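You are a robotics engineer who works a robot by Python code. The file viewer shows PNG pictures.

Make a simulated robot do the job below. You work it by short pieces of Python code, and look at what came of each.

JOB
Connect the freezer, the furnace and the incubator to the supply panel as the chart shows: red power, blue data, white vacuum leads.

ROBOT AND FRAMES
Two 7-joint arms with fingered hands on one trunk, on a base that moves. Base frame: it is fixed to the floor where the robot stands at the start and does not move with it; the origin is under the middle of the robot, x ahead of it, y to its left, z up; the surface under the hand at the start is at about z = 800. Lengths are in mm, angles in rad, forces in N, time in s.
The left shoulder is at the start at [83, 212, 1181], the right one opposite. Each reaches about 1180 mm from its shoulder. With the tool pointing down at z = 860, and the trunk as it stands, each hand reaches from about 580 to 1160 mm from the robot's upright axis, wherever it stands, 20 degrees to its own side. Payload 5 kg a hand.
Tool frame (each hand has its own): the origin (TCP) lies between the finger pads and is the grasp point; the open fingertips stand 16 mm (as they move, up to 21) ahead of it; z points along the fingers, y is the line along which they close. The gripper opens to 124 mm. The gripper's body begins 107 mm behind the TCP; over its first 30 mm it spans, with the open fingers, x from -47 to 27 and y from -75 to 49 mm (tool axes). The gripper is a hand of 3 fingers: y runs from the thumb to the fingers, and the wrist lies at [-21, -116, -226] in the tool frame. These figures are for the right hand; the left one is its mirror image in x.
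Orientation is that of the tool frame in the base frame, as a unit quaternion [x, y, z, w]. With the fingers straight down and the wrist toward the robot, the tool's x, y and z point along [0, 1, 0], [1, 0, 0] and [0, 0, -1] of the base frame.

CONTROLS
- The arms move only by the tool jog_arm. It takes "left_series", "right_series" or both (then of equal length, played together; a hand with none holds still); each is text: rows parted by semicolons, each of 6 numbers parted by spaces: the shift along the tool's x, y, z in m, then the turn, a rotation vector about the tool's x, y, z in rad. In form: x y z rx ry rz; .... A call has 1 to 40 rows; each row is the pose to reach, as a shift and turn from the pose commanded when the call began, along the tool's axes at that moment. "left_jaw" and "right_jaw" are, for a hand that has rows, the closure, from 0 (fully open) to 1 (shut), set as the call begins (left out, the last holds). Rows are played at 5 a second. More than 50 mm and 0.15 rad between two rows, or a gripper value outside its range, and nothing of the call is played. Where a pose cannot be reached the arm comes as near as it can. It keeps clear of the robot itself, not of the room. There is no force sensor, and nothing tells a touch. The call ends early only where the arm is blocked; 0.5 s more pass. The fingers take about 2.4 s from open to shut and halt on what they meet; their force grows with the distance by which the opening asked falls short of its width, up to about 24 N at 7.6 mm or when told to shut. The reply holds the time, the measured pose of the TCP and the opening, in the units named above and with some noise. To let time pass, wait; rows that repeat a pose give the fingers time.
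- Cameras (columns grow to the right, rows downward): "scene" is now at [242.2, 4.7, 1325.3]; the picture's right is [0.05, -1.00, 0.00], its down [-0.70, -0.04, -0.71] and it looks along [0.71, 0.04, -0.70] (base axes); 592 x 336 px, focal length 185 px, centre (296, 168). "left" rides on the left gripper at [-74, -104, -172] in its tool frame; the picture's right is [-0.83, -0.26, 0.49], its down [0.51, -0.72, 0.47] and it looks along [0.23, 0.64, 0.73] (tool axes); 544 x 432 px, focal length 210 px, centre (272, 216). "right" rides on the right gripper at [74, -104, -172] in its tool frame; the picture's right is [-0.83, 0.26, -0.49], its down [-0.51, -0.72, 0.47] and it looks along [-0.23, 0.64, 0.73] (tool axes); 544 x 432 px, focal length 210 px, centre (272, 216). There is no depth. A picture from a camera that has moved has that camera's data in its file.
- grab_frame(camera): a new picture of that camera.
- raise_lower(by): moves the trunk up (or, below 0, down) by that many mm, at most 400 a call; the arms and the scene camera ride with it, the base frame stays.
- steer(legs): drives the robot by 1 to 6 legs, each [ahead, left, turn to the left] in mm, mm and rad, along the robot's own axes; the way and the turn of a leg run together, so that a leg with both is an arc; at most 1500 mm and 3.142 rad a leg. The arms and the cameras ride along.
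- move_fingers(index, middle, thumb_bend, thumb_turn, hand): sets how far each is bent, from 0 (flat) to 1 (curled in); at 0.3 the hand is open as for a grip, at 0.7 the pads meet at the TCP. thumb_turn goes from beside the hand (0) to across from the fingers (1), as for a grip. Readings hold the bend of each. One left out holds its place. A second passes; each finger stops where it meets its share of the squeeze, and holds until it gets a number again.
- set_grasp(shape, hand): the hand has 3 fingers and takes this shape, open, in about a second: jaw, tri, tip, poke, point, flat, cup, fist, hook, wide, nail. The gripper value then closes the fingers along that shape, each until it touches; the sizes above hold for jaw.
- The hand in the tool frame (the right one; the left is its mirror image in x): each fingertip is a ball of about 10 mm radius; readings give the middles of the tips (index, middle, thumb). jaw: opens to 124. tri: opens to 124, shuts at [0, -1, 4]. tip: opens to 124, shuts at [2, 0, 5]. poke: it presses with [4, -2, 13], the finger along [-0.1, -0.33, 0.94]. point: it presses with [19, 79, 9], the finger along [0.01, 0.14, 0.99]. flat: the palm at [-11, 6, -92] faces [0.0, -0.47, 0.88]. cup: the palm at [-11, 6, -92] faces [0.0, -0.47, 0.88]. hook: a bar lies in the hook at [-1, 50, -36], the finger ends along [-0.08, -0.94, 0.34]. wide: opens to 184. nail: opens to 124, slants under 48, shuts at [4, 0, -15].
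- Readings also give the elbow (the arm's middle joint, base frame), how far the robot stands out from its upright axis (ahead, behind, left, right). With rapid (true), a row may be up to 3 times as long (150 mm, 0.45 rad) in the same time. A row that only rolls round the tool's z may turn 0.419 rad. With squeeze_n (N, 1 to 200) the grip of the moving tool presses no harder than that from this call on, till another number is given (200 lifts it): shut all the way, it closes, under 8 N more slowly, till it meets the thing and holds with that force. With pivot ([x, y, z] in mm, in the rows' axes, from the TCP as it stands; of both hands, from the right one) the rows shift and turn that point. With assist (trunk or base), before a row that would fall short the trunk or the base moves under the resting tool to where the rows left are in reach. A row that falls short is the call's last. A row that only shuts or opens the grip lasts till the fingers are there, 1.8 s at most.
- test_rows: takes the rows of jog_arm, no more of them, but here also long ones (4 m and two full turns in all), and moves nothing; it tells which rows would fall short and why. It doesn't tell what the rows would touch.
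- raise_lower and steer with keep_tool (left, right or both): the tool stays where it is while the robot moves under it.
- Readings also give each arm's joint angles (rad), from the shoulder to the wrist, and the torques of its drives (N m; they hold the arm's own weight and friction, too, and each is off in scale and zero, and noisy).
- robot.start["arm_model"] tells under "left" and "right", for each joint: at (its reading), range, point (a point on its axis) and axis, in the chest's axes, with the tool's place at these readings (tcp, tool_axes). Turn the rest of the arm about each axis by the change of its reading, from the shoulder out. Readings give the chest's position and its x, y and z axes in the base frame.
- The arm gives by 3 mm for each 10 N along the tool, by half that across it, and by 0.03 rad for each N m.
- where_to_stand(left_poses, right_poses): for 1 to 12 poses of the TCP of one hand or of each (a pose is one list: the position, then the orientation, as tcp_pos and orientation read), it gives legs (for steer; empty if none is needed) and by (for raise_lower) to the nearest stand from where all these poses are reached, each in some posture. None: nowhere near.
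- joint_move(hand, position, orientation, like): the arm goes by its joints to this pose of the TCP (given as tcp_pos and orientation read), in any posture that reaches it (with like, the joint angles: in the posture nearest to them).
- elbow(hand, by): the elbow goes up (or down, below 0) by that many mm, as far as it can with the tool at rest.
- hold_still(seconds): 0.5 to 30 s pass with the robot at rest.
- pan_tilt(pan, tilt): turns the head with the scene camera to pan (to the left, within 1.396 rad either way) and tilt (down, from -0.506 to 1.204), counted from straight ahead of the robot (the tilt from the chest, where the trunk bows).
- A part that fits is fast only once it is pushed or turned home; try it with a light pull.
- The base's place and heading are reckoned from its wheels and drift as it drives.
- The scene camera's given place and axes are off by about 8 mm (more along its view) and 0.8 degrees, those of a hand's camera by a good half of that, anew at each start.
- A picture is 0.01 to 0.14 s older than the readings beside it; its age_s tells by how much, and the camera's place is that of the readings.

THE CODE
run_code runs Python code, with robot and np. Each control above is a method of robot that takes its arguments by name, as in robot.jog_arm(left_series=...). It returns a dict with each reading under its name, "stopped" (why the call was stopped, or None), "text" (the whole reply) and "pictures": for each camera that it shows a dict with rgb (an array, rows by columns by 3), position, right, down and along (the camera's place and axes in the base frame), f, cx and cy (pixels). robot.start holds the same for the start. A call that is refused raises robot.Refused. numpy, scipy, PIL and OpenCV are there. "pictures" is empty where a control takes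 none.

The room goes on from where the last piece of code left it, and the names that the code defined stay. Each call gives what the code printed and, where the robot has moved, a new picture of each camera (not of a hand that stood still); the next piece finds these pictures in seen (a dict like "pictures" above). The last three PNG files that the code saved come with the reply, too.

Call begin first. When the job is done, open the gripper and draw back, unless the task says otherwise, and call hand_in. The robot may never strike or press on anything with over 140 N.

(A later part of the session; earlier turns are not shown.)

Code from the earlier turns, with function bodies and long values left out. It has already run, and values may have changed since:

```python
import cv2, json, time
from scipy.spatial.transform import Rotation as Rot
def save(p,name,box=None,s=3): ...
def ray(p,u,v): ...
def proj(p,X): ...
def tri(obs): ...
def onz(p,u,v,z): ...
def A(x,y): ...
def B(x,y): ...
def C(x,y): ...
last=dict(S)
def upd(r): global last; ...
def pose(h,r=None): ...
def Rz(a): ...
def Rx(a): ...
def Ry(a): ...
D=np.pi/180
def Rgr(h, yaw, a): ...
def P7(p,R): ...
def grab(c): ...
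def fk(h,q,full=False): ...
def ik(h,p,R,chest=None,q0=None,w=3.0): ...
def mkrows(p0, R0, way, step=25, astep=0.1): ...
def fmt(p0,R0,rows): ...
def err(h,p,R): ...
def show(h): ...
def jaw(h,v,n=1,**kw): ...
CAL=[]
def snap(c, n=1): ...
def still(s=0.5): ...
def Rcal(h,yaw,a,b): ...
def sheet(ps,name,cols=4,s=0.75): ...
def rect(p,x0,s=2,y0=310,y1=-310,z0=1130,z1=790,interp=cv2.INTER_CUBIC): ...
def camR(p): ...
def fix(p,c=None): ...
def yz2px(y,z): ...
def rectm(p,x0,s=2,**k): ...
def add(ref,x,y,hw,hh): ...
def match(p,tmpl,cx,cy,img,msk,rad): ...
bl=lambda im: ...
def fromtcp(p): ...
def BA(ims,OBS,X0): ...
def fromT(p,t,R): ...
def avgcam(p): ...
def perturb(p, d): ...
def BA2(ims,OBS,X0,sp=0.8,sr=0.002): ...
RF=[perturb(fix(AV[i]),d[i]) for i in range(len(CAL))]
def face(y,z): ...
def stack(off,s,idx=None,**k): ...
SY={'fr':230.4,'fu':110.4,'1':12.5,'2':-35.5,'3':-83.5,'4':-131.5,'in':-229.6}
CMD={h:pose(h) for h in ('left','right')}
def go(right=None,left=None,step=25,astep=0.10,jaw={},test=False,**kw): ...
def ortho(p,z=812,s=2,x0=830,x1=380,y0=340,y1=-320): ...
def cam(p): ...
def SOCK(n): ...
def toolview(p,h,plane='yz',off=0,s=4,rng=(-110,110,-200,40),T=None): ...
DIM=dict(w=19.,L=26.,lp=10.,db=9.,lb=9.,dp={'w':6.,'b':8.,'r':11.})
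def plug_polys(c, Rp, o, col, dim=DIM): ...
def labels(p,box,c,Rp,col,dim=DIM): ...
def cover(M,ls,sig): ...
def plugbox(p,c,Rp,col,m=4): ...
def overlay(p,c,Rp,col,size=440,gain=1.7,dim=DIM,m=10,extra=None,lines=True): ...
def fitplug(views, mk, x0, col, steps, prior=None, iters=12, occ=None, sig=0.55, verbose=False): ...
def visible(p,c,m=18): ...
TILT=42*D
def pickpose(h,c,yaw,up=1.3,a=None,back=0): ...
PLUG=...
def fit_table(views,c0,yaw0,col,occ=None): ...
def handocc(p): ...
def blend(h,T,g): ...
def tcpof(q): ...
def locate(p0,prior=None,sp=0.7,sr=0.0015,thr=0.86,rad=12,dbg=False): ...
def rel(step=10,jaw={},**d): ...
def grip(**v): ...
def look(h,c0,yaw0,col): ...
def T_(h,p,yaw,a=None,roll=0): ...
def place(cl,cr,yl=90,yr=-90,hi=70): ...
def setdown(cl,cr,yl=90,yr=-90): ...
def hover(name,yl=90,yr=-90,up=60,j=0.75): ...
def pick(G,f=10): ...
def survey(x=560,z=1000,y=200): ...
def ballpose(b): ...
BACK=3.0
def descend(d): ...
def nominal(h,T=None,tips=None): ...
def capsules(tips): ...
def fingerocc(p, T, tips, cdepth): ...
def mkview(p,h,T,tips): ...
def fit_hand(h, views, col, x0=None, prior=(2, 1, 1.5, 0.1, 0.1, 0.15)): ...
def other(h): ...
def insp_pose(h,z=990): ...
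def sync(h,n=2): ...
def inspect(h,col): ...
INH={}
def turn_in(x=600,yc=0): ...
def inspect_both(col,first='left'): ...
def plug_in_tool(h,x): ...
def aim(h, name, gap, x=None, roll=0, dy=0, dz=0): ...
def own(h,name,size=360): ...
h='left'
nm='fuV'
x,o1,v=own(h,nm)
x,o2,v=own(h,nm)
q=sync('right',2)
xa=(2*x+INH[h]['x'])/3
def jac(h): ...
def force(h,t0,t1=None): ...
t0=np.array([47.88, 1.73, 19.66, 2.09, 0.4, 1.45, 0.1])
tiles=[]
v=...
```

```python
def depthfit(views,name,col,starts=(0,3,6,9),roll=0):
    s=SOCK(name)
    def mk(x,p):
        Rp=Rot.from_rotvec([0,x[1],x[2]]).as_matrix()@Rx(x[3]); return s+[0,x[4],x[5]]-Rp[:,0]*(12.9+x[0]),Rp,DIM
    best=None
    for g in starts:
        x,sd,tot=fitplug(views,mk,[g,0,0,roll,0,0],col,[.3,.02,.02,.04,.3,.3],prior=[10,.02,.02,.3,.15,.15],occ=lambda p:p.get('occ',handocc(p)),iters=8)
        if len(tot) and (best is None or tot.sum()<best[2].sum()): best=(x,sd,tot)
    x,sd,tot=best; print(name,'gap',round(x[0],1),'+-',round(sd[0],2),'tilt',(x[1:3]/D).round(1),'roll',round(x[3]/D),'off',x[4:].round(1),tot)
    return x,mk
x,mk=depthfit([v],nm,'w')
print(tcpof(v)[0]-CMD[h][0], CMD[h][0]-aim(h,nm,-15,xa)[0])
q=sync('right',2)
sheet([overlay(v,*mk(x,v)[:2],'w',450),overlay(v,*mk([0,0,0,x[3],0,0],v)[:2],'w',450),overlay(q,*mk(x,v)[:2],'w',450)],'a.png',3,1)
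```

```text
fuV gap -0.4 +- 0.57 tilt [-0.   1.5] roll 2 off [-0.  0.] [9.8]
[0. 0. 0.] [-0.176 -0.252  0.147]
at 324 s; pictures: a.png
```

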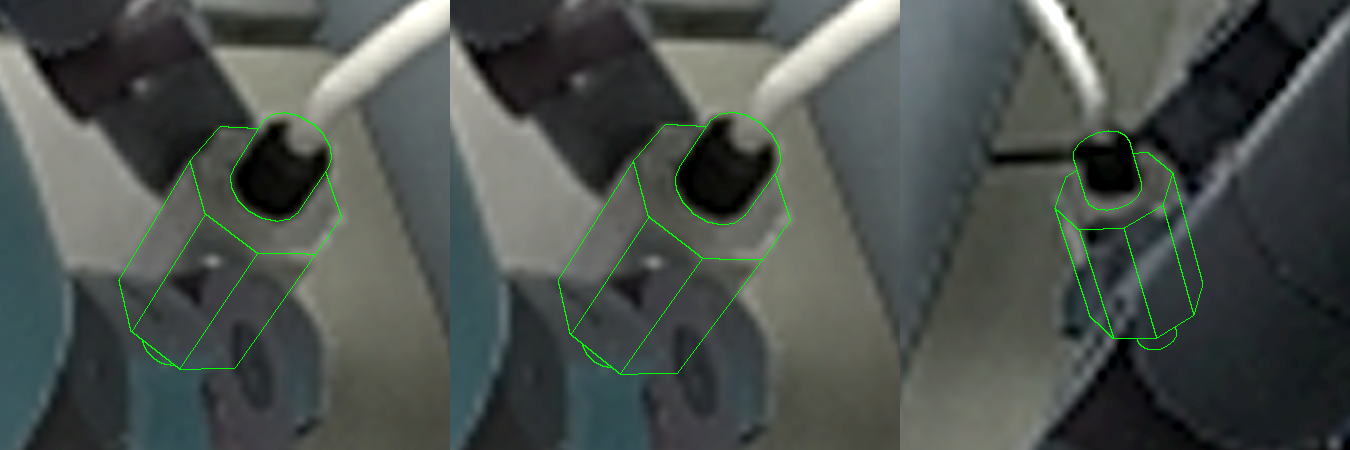

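```python
def seat(h,name,col,held=True,size=360,roll=0):
    p=sync(h,3); v=mkview(p,h,tcpof(p),np.array(last[h+'_fingertips']))
    x,mk=depthfit([v],name,col,roll=roll); return x[0],overlay(v,*mk(np.r_[0,0,0,x[3],0,0],v)[:2],col,size)
grip(left=1.0,squeeze_n=5); still(0.5); print(force(h,t0),last['left_fingertips'])
tiles=[]
for i in range(3):
    rel(left=[-2.5,0,0],step=1.3); still(0.5); print(force(h,t0),last['left_fingertips']); g,o=seat(h,nm,'w'); tiles.append(o)
sheet(tiles,'a.png',3,1.2)
```

```text
[ 7.1  1.6 -0.9] [[-2.7, 14.6, 4.6], [12.5, -1.9, -70.8], [1.4, -20.0, 3.6]]
[ 3.1  1.6 -2.5] [[-3.2, 15.9, 6.5], [11.6, -2.7, -69.4], [0.8, -19.2, 3.1]]
fuV gap -0.0 +- 0.53 tilt [0.1 0.7] roll 4 off [-0. -0.] [11.3]
[-2.1  0.1 -2.8] [[-2.1, 16.2, 5.3], [11.9, -5.0, -69.2], [1.0, -19.2, 3.0]]
fuV gap 0.5 +- 0.57 tilt [0.3 0.1] roll 4 off [ 0. -0.] [10.7]
[-4.6  1.1 -1.1] [[-2.1, 16.2, 5.3], [11.9, -5.0, -69.2], [1.0, -19.2, 3.0]]
fuV gap -0.2 +- 0.53 tilt [-0.7  0.4] roll 4 off [-0. -0.] [10.]
at 329 s; pictures: scene, a.png
```

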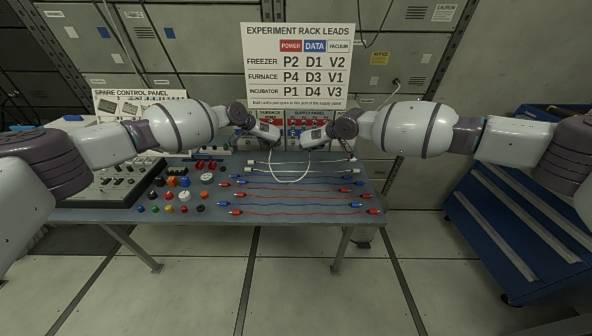

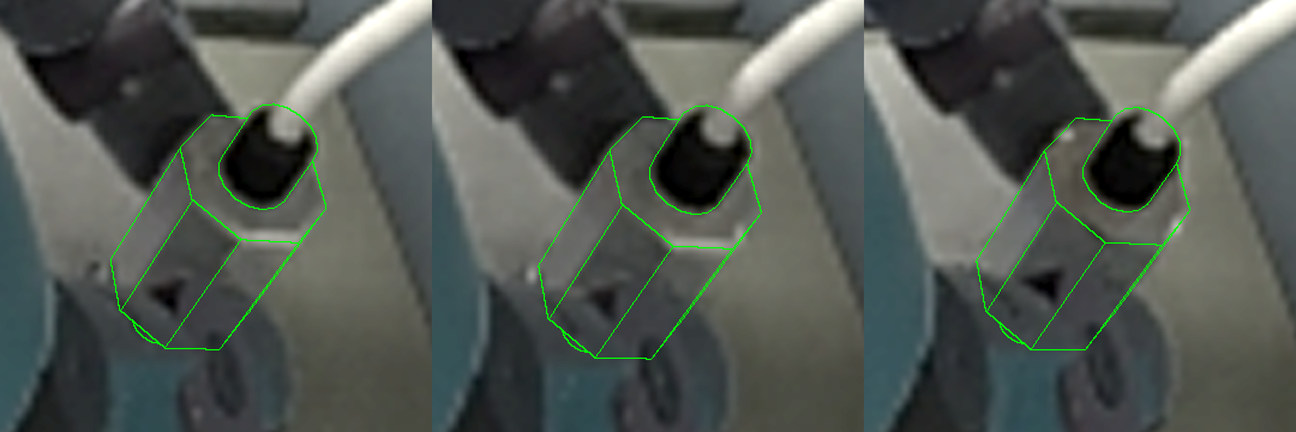

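```python
def release(h,j=0.76):
    grip(**{h:j},squeeze_n=12); still(0.5)
    z=CMD[h][1][:,2]
    rel(**{h:-z*20+[0,0,3]},step=5); rel(**{h:-z*45},step=15)
release('left')
go(left=T_('left',[735,190,915],0),step=20); still()
p=sync('left',3); x,mk=depthfit([p],'fuV','w'); o0=overlay(p,*mk(np.r_[0,0,0,x[3],0,0],p)[:2],'w',360)
h='right';nm='V1'
go(right=aim(h,nm,40,dz=10),step=15); go(right=aim(h,nm,8),step=8); still(0.8)
x1,o1,v=own(h,nm)
go(right=aim(h,nm,5,x1),step=3); still(0.6)
x2,o2,v=own(h,nm)
q=sync('left',2)
sheet([o0,o1,o2,overlay(q,*INH[h]['mk'](x2,v)[:2],'w',360,m=14,extra=[SOCK(nm)])],'a.png',4,1)
```

```text
fuV gap 1.2 +- 0.47 tilt [-0.8 -1. ] roll 5 off [-0.  0.] [11.3]
right n 4 0.07 change [-0.1 -0.6 -0.6] [-4.5 -1.7 -3.1] tip-mouth [-6.1 -2.4 -2.1] axis [ 1.   -0.05  0.03] tips [ 2.7 16.6  5.1] [  1.  -17.9   2.7]
right n 3 0.11 change [-0.7 -1.1 -0.9] [-2.4 -0.6 -3.4] tip-mouth [-5.  -0.1 -1.7] axis [ 1.   -0.01 -0.02] tips [ 2.7 16.6  5.1] [  2.7 -19.2   3.4]
at 341 s; pictures: scene, right, left, a.png
```

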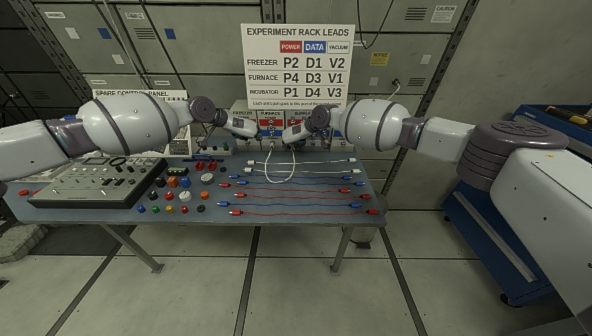

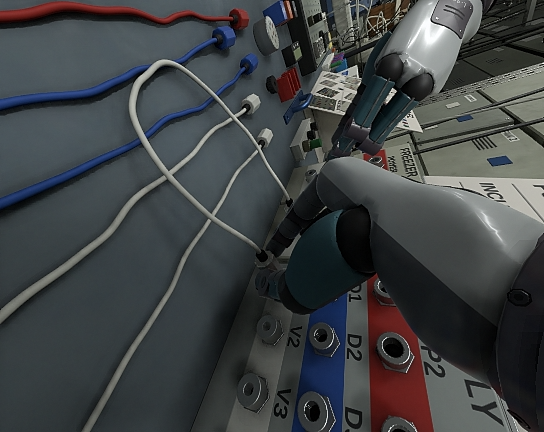

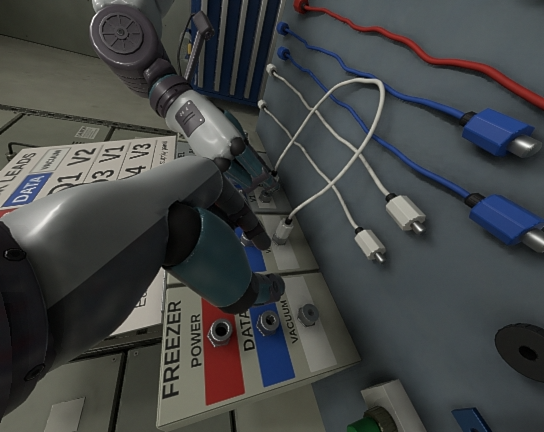

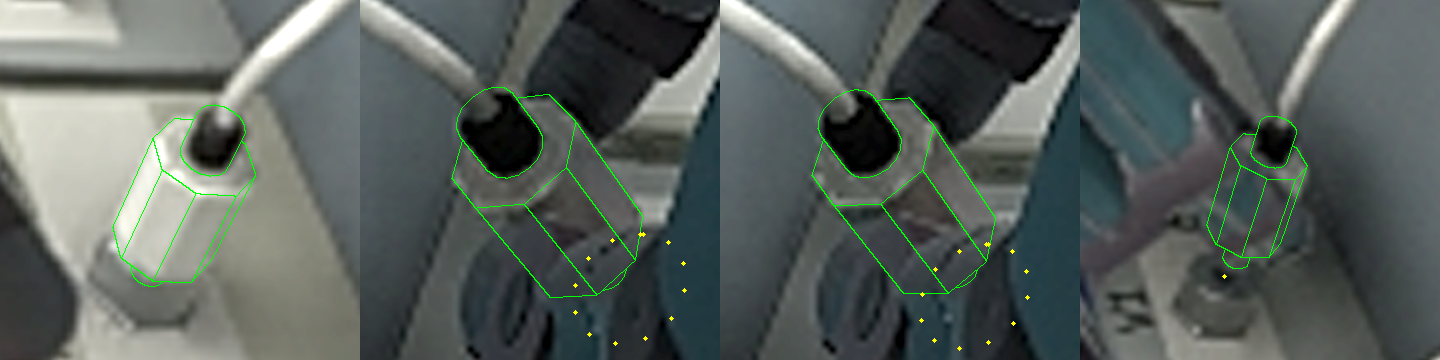

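```python
SD_=1.5; GB=dict(y0=290,y1=-290,z0=1015,z1=803)
mu,_,_=stack(0,SD_,**GB); MOS2=mu.astype(np.float32)
gy=GB['y0']-np.arange(MOS2.shape[1])/SD_; gz=GB['z0']-np.arange(MOS2.shape[0])/SD_
GY,GZ=np.meshgrid(gy,gz); GX=np.stack([face(GY,GZ),GY,GZ],-1)
FM=((GZ<1008)&(GZ>812)&(np.abs(GY)<285)).astype(np.uint8)
for a,b in ((166.5,175.5),(46,55.5),(-174,-162)): FM[(GY>a-1)&(GY<b+1)]=0
ALLS=[k+z if len(k)==2 else z+k for k in SY for z in 'PDV']
for n_ in ALLS:
    s_=SOCK(n_); FM[np.hypot(GY-s_[1],GZ-s_[2]+1.5)<15.5]=0
PLUGGED={'fuV':'w'}
def hp(im,m):
    L=np.log(im+8)*m[...,None]; f=lambda a,s:cv2.GaussianBlur(a,(0,0),s)
    return f(L,1.2)/np.maximum(f(m,1.2),1e-3)[...,None]-f(L,5)/np.maximum(f(m,5),1e-3)[...,None]
def locate2(p0,base=None,sp=0.7,sr=0.0015,iters=6,dbg=False):
    base=base or cam(p0); dd=np.zeros(6); p=base; o=p['position']
    m=FM.copy()
    for n_ in ALLS:
        s_=SOCK(n_); ln=37 if n_ in PLUGGED else 0; tip=s_-[ln,0,0]; t=(face(s_[1],s_[2])-o[0])/max(tip[0]-o[0],5); e=o+(tip-o)*t
        cv2.line(m,(int((290-s_[1])*SD_),int((1015-s_[2])*SD_)),(int(np.clip((290-e[1])*SD_,-3000,3000)),int(np.clip((1015-e[2])*SD_,-3000,3000))),0,int(25*SD_))
    m=(m*(rectm(p,face,SD_,**GB)>0)).astype(np.float32)
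    R_=hp(MOS2,m); inner=cv2.erode(m,np.ones((4,4)))
    gxr=cv2.Sobel(R_,cv2.CV_32F,1,0)/8*SD_; gyr=cv2.Sobel(R_,cv2.CV_32F,0,1)/8*SD_
    sel=(inner>0)&((gxr**2+gyr**2).sum(-1)>0.02**2)
    if sel.sum()<200: base['n']=0;base['res']=9;base['sd']=None; return base
    X=GX[sel]; u0=proj(p,X); Ay=proj(p,X+[0,-1,0])-u0; Az=proj(p,X+[0,0,-1])-u0
    A_=np.stack([Ay,Az],-1); Ai=np.linalg.inv(A_); sv=np.linalg.svd(A_,compute_uv=False)
    wpx=np.minimum(sv[:,0]*sv[:,1],1.0)*np.minimum(sv[:,1]/0.6,1)**2/SD_**2
    sc=np.array([sp]*3+[sr]*3)
    J=np.stack([np.einsum('nij,nj->ni',Ai,proj(perturb(p,np.eye(6)[k]*sc*0.1),X)-u0)*10 for k in range(6)],-1)
    Jp=gxr[sel][:,:,None]*J[:,0][:,None,:]+gyr[sel][:,:,None]*J[:,1][:,None,:]
    f=lambda a:cv2.GaussianBlur(a.astype(np.float32),(0,0),5)
    for it in range(iters):
        I=hp(rect(p,face,SD_,**GB).astype(np.float32),m)
        ir,rr,ii=f((I*R_).sum(-1)*inner),f((R_*R_).sum(-1)*inner)+1e-4,f((I*I).sum(-1)*inner)+1e-4
        ncc=ir/np.sqrt(rr*ii); gain=np.clip(ir/rr,0.3,1.5)[sel]
        w=wpx*np.clip((ncc[sel]-(0.5 if it<2 else 0.8))/(0.4 if it<2 else 0.15),0,1)**2
        r=I[sel]-gain[:,None]*R_[sel]; w=w/(1+(r**2).mean(1)/0.08**2)/0.2**2
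        Jg=Jp*gain[:,None,None]
        H=np.einsum('n,nci,ncj->ij',w,Jg,Jg)+np.eye(6); g=-np.einsum('n,nci,nc->i',w,Jg,r)-dd/sc
        dd=dd+np.linalg.solve(H,g)*sc; p=perturb(base,dd)
    p['sd']=(np.sqrt(np.diag(np.linalg.inv(H)))*sc)[:3].round(2); p['dd']=dd
    p['n']=int((wpx*(ncc[sel]>0.85)).sum()/30); p['res']=round(float(np.median(ncc[sel])),2)
    return p
PLUGGED={}
t0_=time.time()
for i in (0,1,2,3,4,9,10,11,12,13,14,21):
    p=locate2(CAL[i]); print(i,p['n'],p['res'],p['sd'],(tcpof(p)[0]-tcpof(RF[i])[0]).round(2),(tcpof(cam(CAL[i]))[0]-tcpof(RF[i])[0]).round(2))
print(time.time()-t0_)
PLUGGED={'fuV':'w'}
p=locate2(snap('right',3)); print(p['n'],p['res'],p['sd'],tcpof(p)[0]-CMD['right'][0],tcpof(p)[0]-tcpof(v)[0])
```

```text
0 252 0.94 [0.07 0.08 0.05] [-0.23  0.01 -0.06] [-0.07 -0.53  0.37]
1 265 0.96 [0.07 0.07 0.07] [ 0.11 -0.05 -0.06] [-0.03 -0.46  0.26]
2 324 0.99 [0.07 0.06 0.06] [-0.12 -0.08 -0.06] [ 0.13 -0.25 -0.52]
3 282 0.98 [0.04 0.04 0.04] [ 0.13  0.21 -0.12] [-0.03 -0.2   0.49]
4 520 0.98 [0.02 0.02 0.03] [-0.03  0.08 -0.11] [ 0.53 -0.32  0.3 ]
9 245 0.96 [0.07 0.04 0.09] [-0.1   0.05 -0.02] [0.1  0.01 0.04]
10 529 0.98 [0.04 0.03 0.07] [-0.02  0.1  -0.17] [0.34 0.27 0.18]
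11 236 0.93 [0.11 0.11 0.07] [-0.15 -0.   -0.23] [-0.3  -0.82 -0.35]
12 274 0.96 [0.08 0.07 0.08] [ 0.29 -0.08 -0.09] [0.23 0.11 0.1 ]
13 287 0.99 [0.11 0.09 0.09] [ 0.31 -0.11 -0.06] [ 0.04 -0.56 -0.33]
14 312 0.99 [0.04 0.04 0.04] [ 0.15 -0.12 -0.12] [-0.15  0.14 -0.02]
21 522 0.96 [0.06 0.05 0.09] [-0.04 -0.11 -0.27] [-0.66 -0.25  0.17]
6.838923692703247
169 0.97 [0.09 0.03 0.05] [-0.004  0.321 -0.333] [-0.317  0.05   0.153]
at 341 s; pictures: none, as the robot has not moved
```

```python
import io,contextlib
def sync(h,n=2):
    p=locate2(snap(h,n)); blend(h,tcpof(p),1 if p['n']>40 else 0.5); return p
def torq(h,n=3):
    return np.mean([still(0.5)[h+'_joint torques'] for i in range(n)],0)
def est(h,name,both=True,size=360):
    p=sync(h,3); T=tcpof(p); tips=np.array(last[h+'_fingertips']); I=INH[h]; vs=[mkview(p,h,T,tips)]
    if both:
        q=sync(other(h),3); c=I['mk'](I['x'],vs[0])[0]
        if visible(q,c-[15,0,0],5): vq=mkview(q,h,T,tips); vq['occ']=vq['occ']*handocc(q); vs.append(vq)
    with contextlib.redirect_stdout(io.StringIO()):
        x,_=fit_hand(h,vs,I['col'],x0=I['x'],prior=(.4,.6,.5,.08,.05,.025))
    c,Rp,_=I['mk'](x,vs[0]); s=SOCK(name); d=x-I['x']
    print(h,'n',[v['n'] for v in vs],'change',d[:3].round(1),(d[3:]/D).round(1),'pin',(d[:3]+np.cross(d[3:],[22,0,0])).round(1),'tip-mouth',(c+Rp[:,0]*22.9-s).round(1),'axis',Rp[:,0].round(2))
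    return x,[overlay(v,*I['mk'](x,v)[:2],I['col'],size,m=10,extra=[s]) for v in vs]
def push(h,name,x,roll=0,gaps=(0,-3,-6,-9,-11.5,-13.5),dy=0,dz=0):
    t0=torq(h,2); log=[]
    for g in gaps:
        go(**{h:aim(h,name,g,x,roll,dy,dz)},step=1.5); f=force(h,t0,torq(h,1)); log.append((g,f.tolist()))
        if g>-7 and f[0]>11: print('early resistance',log); return t0,False
    print(log); return t0,True
def pulltest(h,name,col,t0,roll=0):
    g0,o0=seat(h,name,col,roll=roll)
    grip(**{h:1.0},squeeze_n=5); still(0.5); fs=[]
    for i in range(2):
        rel(**{h:[-3,0,0]},step=1.5); fs.append(force(h,t0,torq(h,1)).tolist())
    print('pull',fs); g1,o1=seat(h,name,col,roll=roll)
    return g1,[o0,o1]
x,tl=est(h,nm)
go(right=aim(h,nm,3,x),step=2); still()
x,tl=est(h,nm)
t0,ok=push(h,nm,x)
if ok: g,t2=pulltest(h,nm,'w',t0); tl+=t2
sheet(tl,'a.png',4,1)
```

```text
right n [169, 227] change [-0.3 -0.4 -0.5] [-0.7 -2.4 -0.3] pin [-0.3 -0.5  0.4] tip-mouth [-4.9  1.9 -0.5] axis [1.   0.05 0.01]
right n [177, 227] change [-0.3 -0.3 -0.3] [ 0.1 -3.9 -0.5] pin [-0.3 -0.4  1.2] tip-mouth [-2.8 -0.3  1.4] axis [ 1.   -0.01  0.03]
off: [('right', (array([ 6.1, -1.6, -1.3]), array([ 0.003, -0.007, -0.002])))]
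time: 349.6
left_tcp_pos: [731.5, 190.2, 916.9]
left_orientation: [0.933, 0.001, 0.359, 0.002]
left_opening: 32.2
left_shape: tip
left_bend: [0.59, 0.93, 0.6, 1.0]
left_fingertips: [[-2.7, 25.3, 5.0], [12.5, -4.1, -56.4], [-0.4, -25.5, 3.1]]
left_joint angles: [2.016, 0.841, -1.597, 1.487, 1.817, -0
Traceback (most recent call last):
  File "code44", line 33, in <module>
    t0,ok=push(h,nm,x)
          ~~~~^^^^^^^^
  File "code44", line 20, in push
    go(**{h:aim(h,name,g,x,roll,dy,dz)},step=1.5); f=force(h,t0,torq(h,1)); log.append((g,f.tolist()))
    ~~^^^^^^^^^^^^^^^^^^^^^^^^^^^^^^^^^^^^^^^^^^^
  File "code15", line 31, in go
    raise RuntimeError('move fell short')
RuntimeError: move fell short
at 350 s; pictures: scene, right
```

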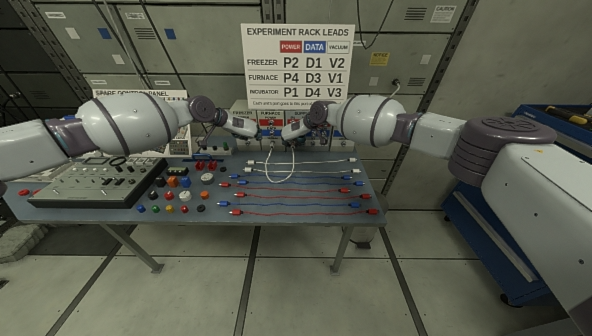

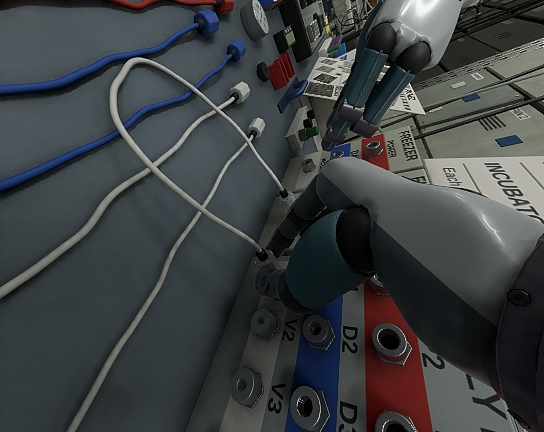

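```python
print(CMD[h][0]-aim(h,nm,0,x)[0],last['right_fingertips'],last['right_joint torques'],last['stopped'])
def peek(h,name,col,roll=0):
    p=locate2(snap(h,3)); T=tcpof(p); tips=np.array(last[h+'_fingertips']); vs=[mkview(p,h,T,tips)]
    q=locate2(snap(other(h),3))
    if visible(q,SOCK(name)-[30,0,0],5): vq=mkview(q,h,T,tips); vq['occ']=vq['occ']*handocc(q); vs.append(vq)
    print('lag',(CMD[h][0]-T[0]).round(1)); xx,mk=depthfit(vs,name,col,roll=roll)
    return xx[0],[overlay(v,*mk(xx,v)[:2],col,360,extra=[SOCK(name)]) for v in vs]
g,tl=peek(h,nm,'w'); sheet(tl,'a.png',2,1.3)
```

```text
[13.5  0.   0. ] [[2.1, 15.7, 4.7], [-12.1, -2.9, -70.9], [1.1, -18.2, 2.8]] [52.51, 3.81, 20.81, -5.38, -0.76, 3.08, -0.81] None
lag [ 5.6 -0.9 -1.6]
V1 gap 4.8 +- 0.19 tilt [ 4.6 -0.6] roll 6 off [0.1 0.2] [10.5  8.9]
at 350 s; pictures: a.png
```

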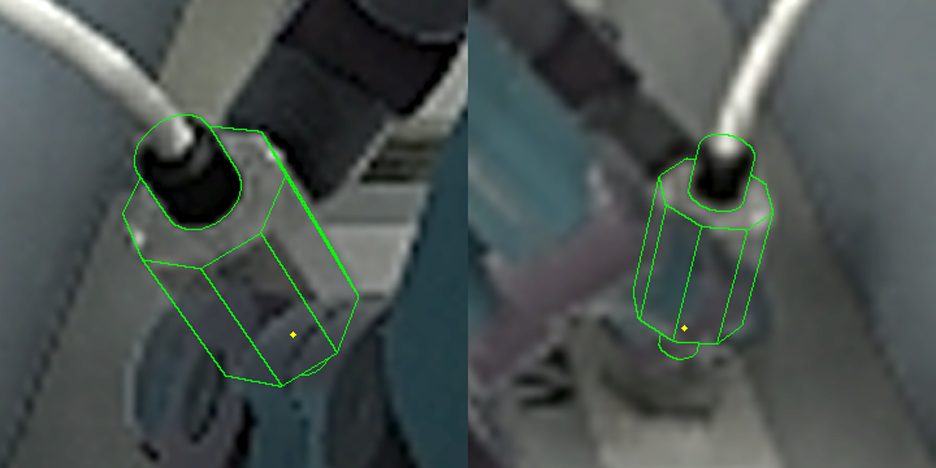

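```python
def jog(h,d,step=1.5,rv=None):
    # small step without the lag check
    p0,R0=CMD[h]; R1=R0 if rv is None else Rot.from_rotvec(rv).as_matrix()@R0
    rows=mkrows(p0,R0,[(p0+np.array(d,float),R1)],step,0.03)
    r=upd(robot.jog_arm(**{h+'_series':fmt(p0,R0,rows)})); CMD[h]=rows[-1]
    if r['stopped']: CMD[h]=pose(h); raise RuntimeError('stopped')
t0=np.array([47.9,1.7,19.7,2.1,0.4,1.45,0.1]); print(force(h,t0))
jog(h,[0,-0.5,-2.2]); still(); g,tl=peek(h,nm,'w'); print(force(h,t0),last['right_fingertips'])
sheet(tl,'a.png',2,1.3)
```

```text
[11.6 -1.9 -0.2]
lag [ 4.  -1.  -1.6]
V1 gap 2.7 +- 0.21 tilt [0.9 1.2] roll -3 off [0.  0.1] [8.5 7.9]
[ 8.  -1.4 -1.2] [[2.1, 15.7, 4.7], [-12.1, -2.9, -70.9], [0.9, -17.8, 3.3]]
at 351 s; pictures: scene, a.png
```

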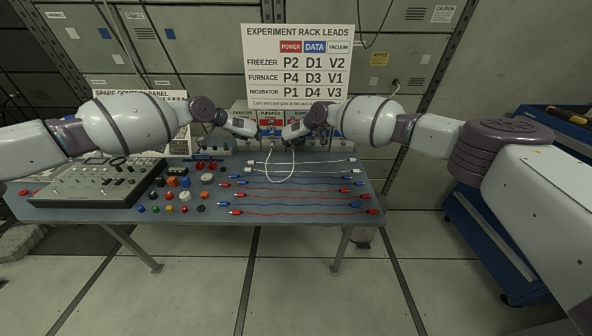

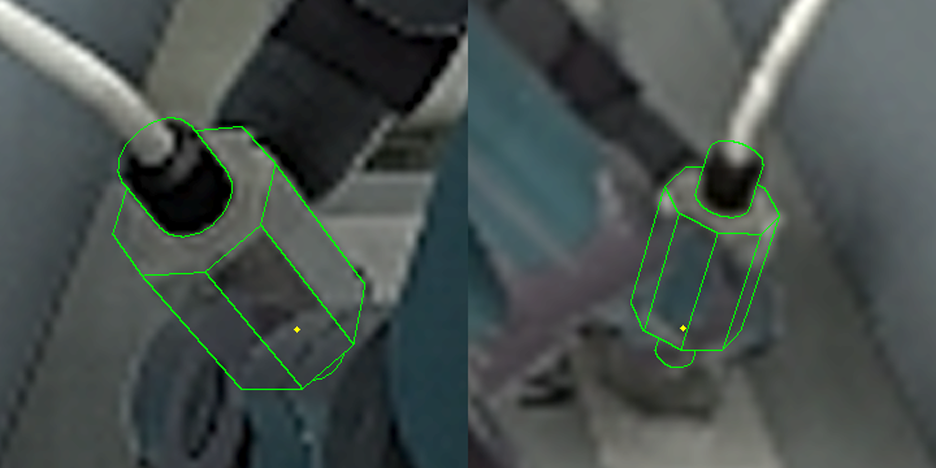

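```python
for i in range(6):
    jog(h,[1.5,-0.2,-0.35]); still(); g,tl=peek(h,nm,'w'); print('   ',force(h,t0))
    if g<0.4 and i>=2: break
sheet(tl,'a.png',2,1.3)
```

```text
lag [ 4.  -1.  -1.8]
V1 gap 1.2 +- 0.21 tilt [0.7 1.7] roll -6 off [-0.   0.1] [9.8 7. ]
    [ 8.5 -1.7 -1.1]
lag [ 4.8 -1.4 -2.2]
V1 gap 0.7 +- 0.22 tilt [0.6 0.8] roll -5 off [-0.   0.1] [9.4 8.9]
    [ 9.9 -2.3 -1.3]
lag [ 4.7 -1.8 -2.1]
V1 gap 0.5 +- 0.21 tilt [0.4 0.5] roll -6 off [0. 0.] [9.3 8.7]
    [11.4 -2.4 -2.4]
lag [ 5.1 -1.9 -2.2]
V1 gap 0.6 +- 0.21 tilt [0.6 0.7] roll -6 off [0. 0.] [10.6  9.4]
    [12.3 -3.1 -2.7]
lag [ 5.6 -2.1 -2.4]
V1 gap 0.7 +- 0.19 tilt [0.4 0.6] roll -6 off [0.  0.1] [9.3 9.9]
    [11.4 -3.2 -2.2]
lag [ 5.7 -2.  -2.4]
V1 gap 0.8 +- 0.2 tilt [0.4 0.7] roll -6 off [0. 0.] [10.2  9.6]
    [11.9 -3.7 -2.2]
at 358 s; pictures: scene, right, a.png
```

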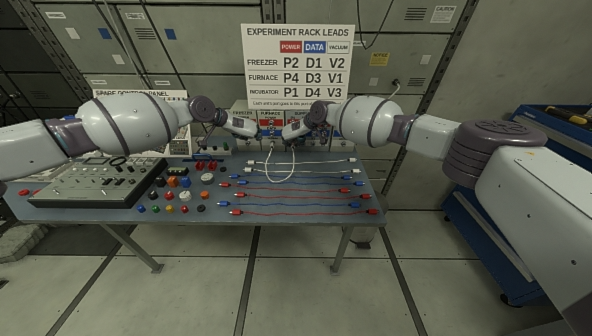

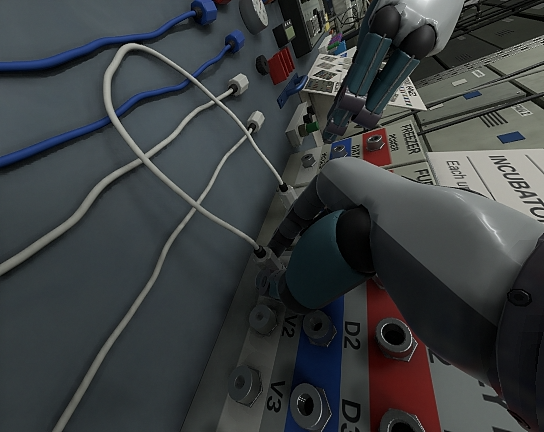

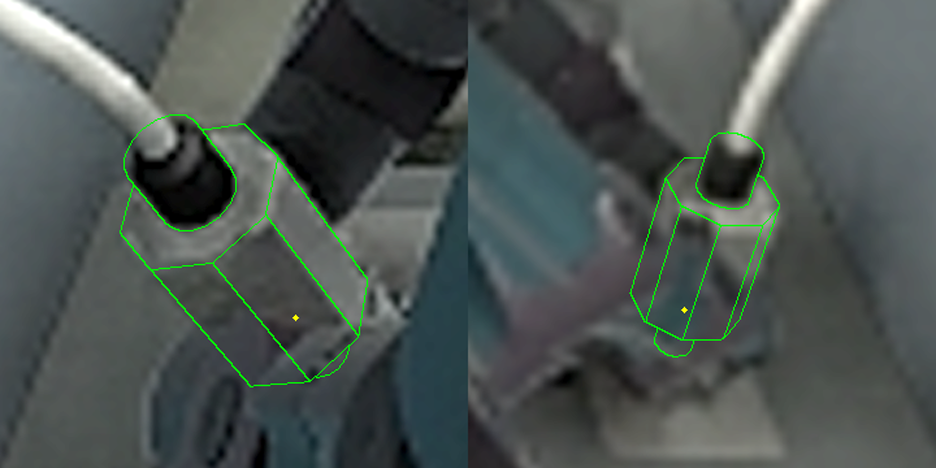

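```python
jog(h,[-5.7,2,2.4]); still(); g,tl=peek(h,nm,'w'); print('   ',force(h,t0))
for i in range(5):
    jog(h,[-1.7,0.3,0.5]); still(); g,tl=peek(h,nm,'w'); print('   ',force(h,t0))
    if g>1.6: break
sheet(tl,'a.png',2,1.3)
```

```text
lag [ 1.  -0.2 -0.1]
V1 gap 0.7 +- 0.23 tilt [0.5 0.6] roll -7 off [0. 0.] [9.5 7.7]
    [ 2.3 -1.6  0.2]
lag [-0.   0.6  0.4]
V1 gap 1.1 +- 0.22 tilt [0.6 1.3] roll -7 off [-0.  0.] [8.6 9. ]
    [-2.4 -0.8 -0.3]
lag [-1.2  0.7  1.1]
V1 gap 1.1 +- 0.22 tilt [0.3 1.5] roll -7 off [0.  0.1] [10.1  9. ]
    [-5.1 -0.4 -0.4]
lag [-2.3  1.   1.5]
V1 gap 1.1 +- 0.22 tilt [0.6 1.3] roll -7 off [-0.   0.1] [9.8 9.6]
    [-8.   0.1  1. ]
lag [-3.   1.2  1.7]
V1 gap 1.1 +- 0.2 tilt [0.9 0.9] roll -8 off [0.  0.1] [ 9.3 10.2]
    [-10.6  -0.8   2.2]
lag [-2.5  1.3  1.7]
V1 gap 2.7 +- 0.21 tilt [ 0.7 -0.9] roll -8 off [0.1 0.1] [9.8 9.2]
    [-9.4 -0.3  1.6]
at 365 s; pictures: scene, right, a.png
```

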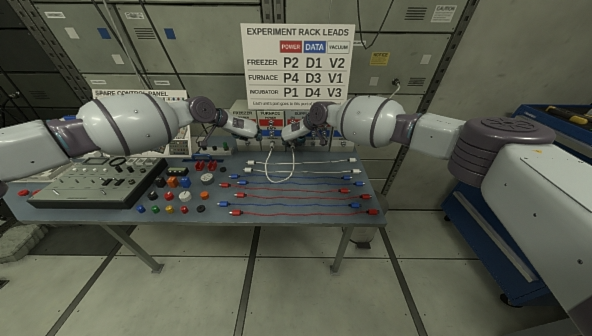

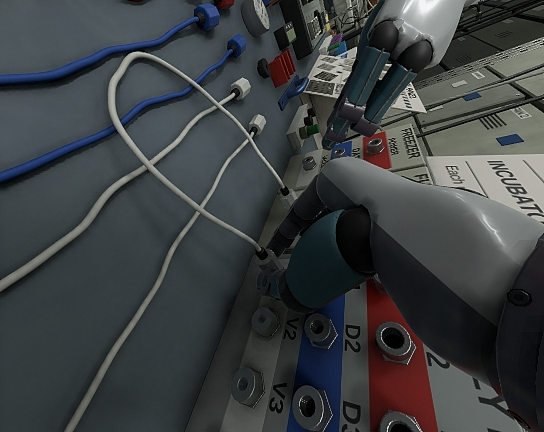

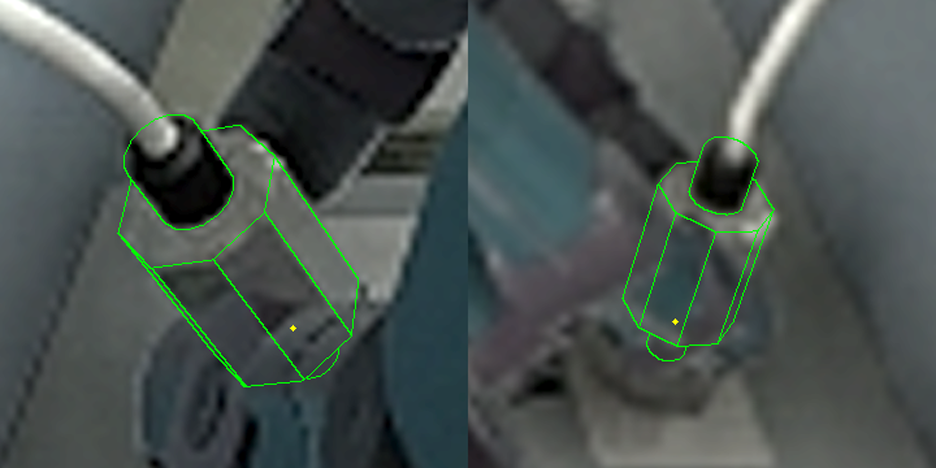

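```python
jog(h,[2.5,-1.3,-1.7]); grip(right=1.0,squeeze_n=20); still(); g,tl=peek(h,nm,'w'); print('   ',force(h,t0),last['right_fingertips'])
for i in range(7):
    jog(h,[1.8,-0.35,-0.55]); still(); g,tl=peek(h,nm,'w'); f=force(h,t0); print('   ',f,last['right_fingertips'])
    if f[0]>20: break
sheet(tl,'a.png',2,1.3)
```

```text
lag [-0.8  0.2  0.3]
V1 gap 3.0 +- 0.21 tilt [-0.6 -1.2] roll -7 off [0.1 0. ] [10.4  7.8]
    [-5.2 -1.  -0. ] [[2.3, 17.5, 4.7], [-12.1, -2.9, -70.9], [0.2, -17.0, 4.0]]
lag [ 0.6 -0.2 -0. ]
V1 gap 2.9 +- 0.2 tilt [-1.1 -1. ] roll -7 off [0.1 0. ] [9.3 7.5]
    [-2.6 -1.6 -1.7] [[2.3, 17.5, 4.7], [-12.1, -2.9, -70.9], [0.2, -17.0, 4.0]]
lag [ 2.  -0.7 -0.6]
V1 gap 2.7 +- 0.18 tilt [-1.8 -1.8] roll -5 off [ 0.1 -0. ] [8.9 9.1]
    [ 3.2 -2.9 -1.5] [[3.3, 16.0, 5.3], [-12.1, -2.9, -70.9], [1.9, -17.2, 2.9]]
lag [ 3.4 -1.  -0.8]
V1 gap 2.8 +- 0.17 tilt [-2.4 -2. ] roll -5 off [ 0.1 -0. ] [ 9.2 10.2]
    [ 5.9 -2.9 -2.4] [[3.3, 16.0, 5.3], [-12.1, -2.9, -70.9], [1.9, -17.2, 2.9]]
lag [ 4.2 -1.3 -1.6]
V1 gap 1.7 +- 0.2 tilt [-2.  -2.2] roll -5 off [ 0.1 -0. ] [ 9.3 10.6]
    [ 8.3 -3.1 -2.1] [[2.5, 17.3, 5.0], [-12.1, -2.9, -70.9], [1.9, -17.2, 2.9]]
lag [ 5.5 -1.5 -2.1]
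V1 gap 0.9 +- 0.18 tilt [-2.5 -1.6] roll -4 off [ 0.1 -0. ] [9.2 9.2]
    [ 9.5 -3.7 -2.6] [[2.4, 15.4, 5.2], [-12.1, -2.9, -70.9], [1.9, -17.2, 2.9]]
lag [ 6.7 -1.9 -2.9]
V1 gap 1.0 +- 0.2 tilt [-0.8 -1.1] roll -4 off [0.1 0. ] [8.9 9.2]
    [14.1 -1.9 -3. ] [[2.4, 15.4, 5.2], [-12.1, -2.9, -70.9], [1.9, -17.2, 2.9]]
lag [ 8.2 -1.9 -3.4]
V1 gap 0.7 +- 0.2 tilt [-0.7 -0.5] roll -4 off [0.1 0. ] [10.7  8.2]
    [16.9 -2.4 -4.5] [[2.4, 15.4, 5.2], [-12.1, -2.9, -70.9], [1.9, -17.2, 2.9]]
at 375 s; pictures: scene, right, left, a.png
```

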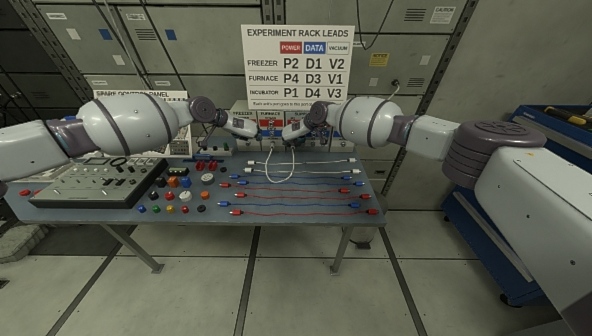

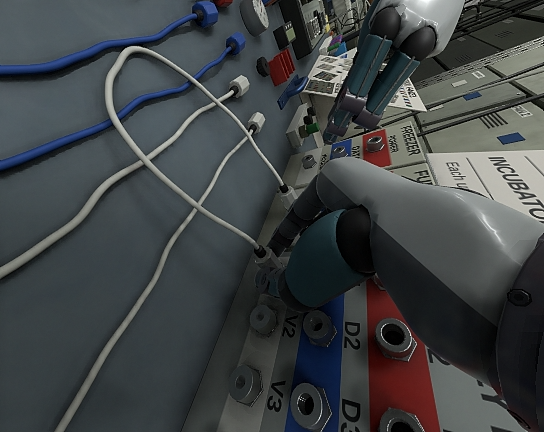

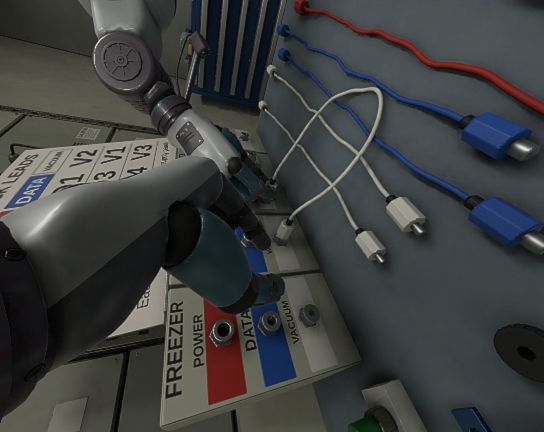

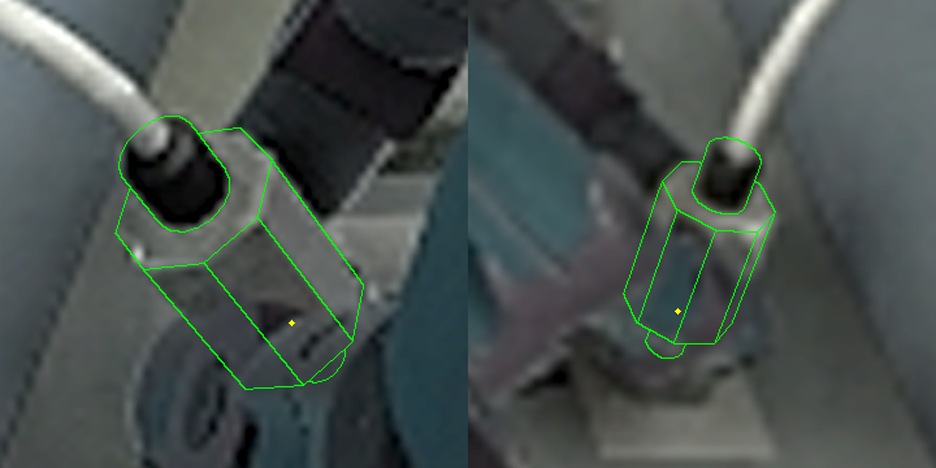

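```python
jog(h,[-7.2,1.9,3.3]); still(); sync(h)
release('right'); PLUGGED['V1']='w'
go(left=T_('left',[660,300,1000],30,30),right=T_('right',[700,-60,960],0),step=20)
# camera of the right hand from above and near the panel
go(right=T_('right',[700,20,985],-35,5),step=20,astep=0.08); still()
p=sync('right',3); tl=[]
for n_ in ('fuV','V1'):
    x,mk=depthfit([p],n_,'w',starts=(0,3)); tl+=[overlay(p,*mk(x,p)[:2],'w',360,m=14,lines=False),overlay(p,*mk(x,p)[:2],'w',360,m=14)]
sheet(tl,'a.png',4,1)
```

```text
fuV gap 0.8 +- 0.25 tilt [ 0.3 -0. ] roll 1 off [0.1 0.1] [11.8]
Traceback (most recent call last):
  File "code50", line 9, in <module>
    x,mk=depthfit([p],n_,'w',starts=(0,3)); tl+=[overlay(p,*mk(x,p)[:2],'w',360,m=14,lines=False),overlay(p,*mk(x,p)[:2],'w',360,m=14)]
         ~~~~~~~~^^^^^^^^^^^^^^^^^^^^^^^^^
  File "code40", line 10, in depthfit
    x,sd,tot=best; print(name,'gap',round(x[0],1),'+-',round(sd[0],2),'tilt',(x[1:3]/D).round(1),'roll',round(x[3]/D),'off',x[4:].round(1),tot)
    ^^^^^^^^
TypeError: cannot unpack non-iterable NoneType object
at 388 s; pictures: scene, right, left
```

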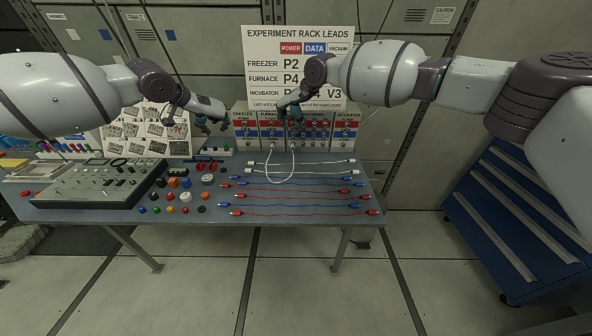

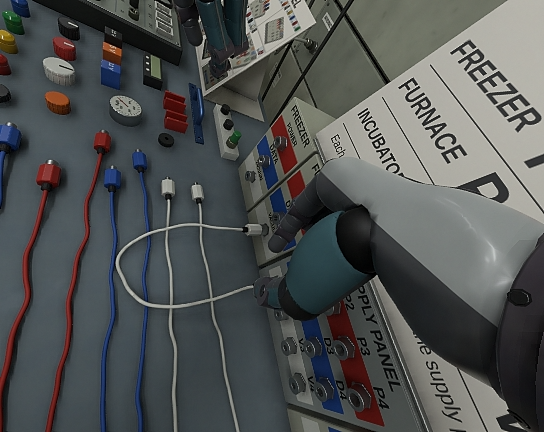

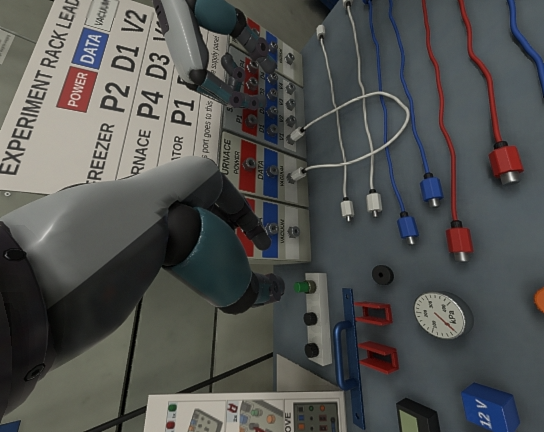

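```python
def look(h,c0,yaw0,col):
    p=sync(h,2)
    c,Rp,x,tot=fit_table([p],c0,yaw0,col,handocc); print(h,'n',p['n'],'plug',c.round(1),'yaw',round(x[2]/D,1),tot)
    return c,x[2],overlay(p,c,Rp,col,300)
def pick(G,f=12,inw=1.5,up=35):
    descend(G)
    grip(**{h:1.0 for h in G},squeeze_n=f); still(0.7)
    rel(**{h:-inw*Rz(G[h][1])[:,0]+[0,0,up] for h in G},step=8)
    for h in G: print(h,last[h+'_fingertips'])
go(right=[T_('right',[660,-120,1000],-45,20),T_('right',[660,-250,960],-80,35)],left=T_('left',[650,230,960],80,35),step=22,astep=0.08)
PLUG['w1']=((697,202),(724,-266))
G=hover('w1',90,-87)
```

```text
left n 356 plug [696.4 200.8 810.1] yaw 92.2 [6.2]
right n 317 plug [ 723.4 -263.4  810.1] yaw -88.5 [11.4]
32.2 29.8
at 394 s; pictures: scene, right, left, a.png
```

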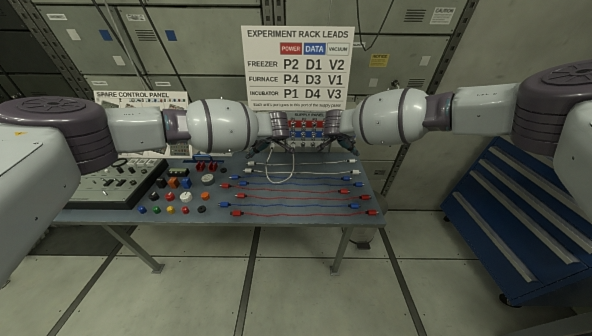

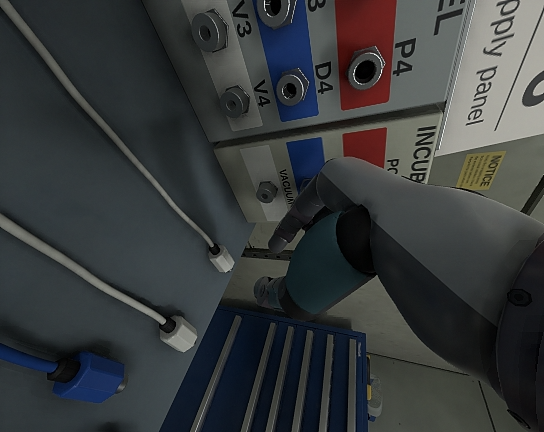

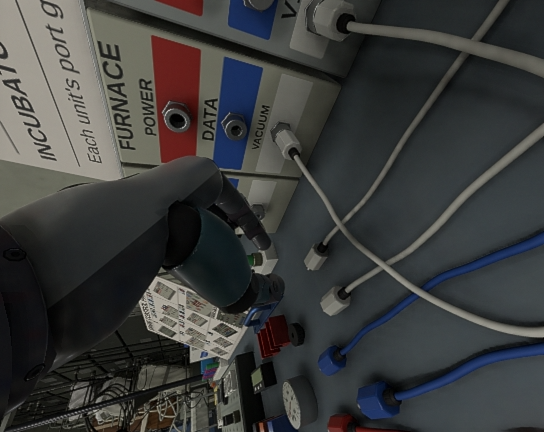

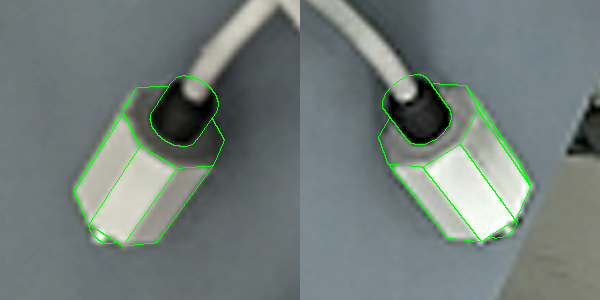

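```python
pick(G)
rel(left=[-100,0,3],right=[-125,0,3],step=12); a=snap('left')
rel(left=[-85,0,5],right=[-85,0,5],step=12); still(); b=snap('left')
sheet([a,b],'a.png',2,1.2)
```

```text
left [[-1.3, 16.6, 4.6], [13.6, -3.2, -70.3], [-0.6, -17.6, 4.1]]
right [[2.8, 16.5, 5.4], [-12.1, -2.5, -69.9], [1.3, -20.2, 2.9]]
at 406 s; pictures: scene, right, left, a.png
```

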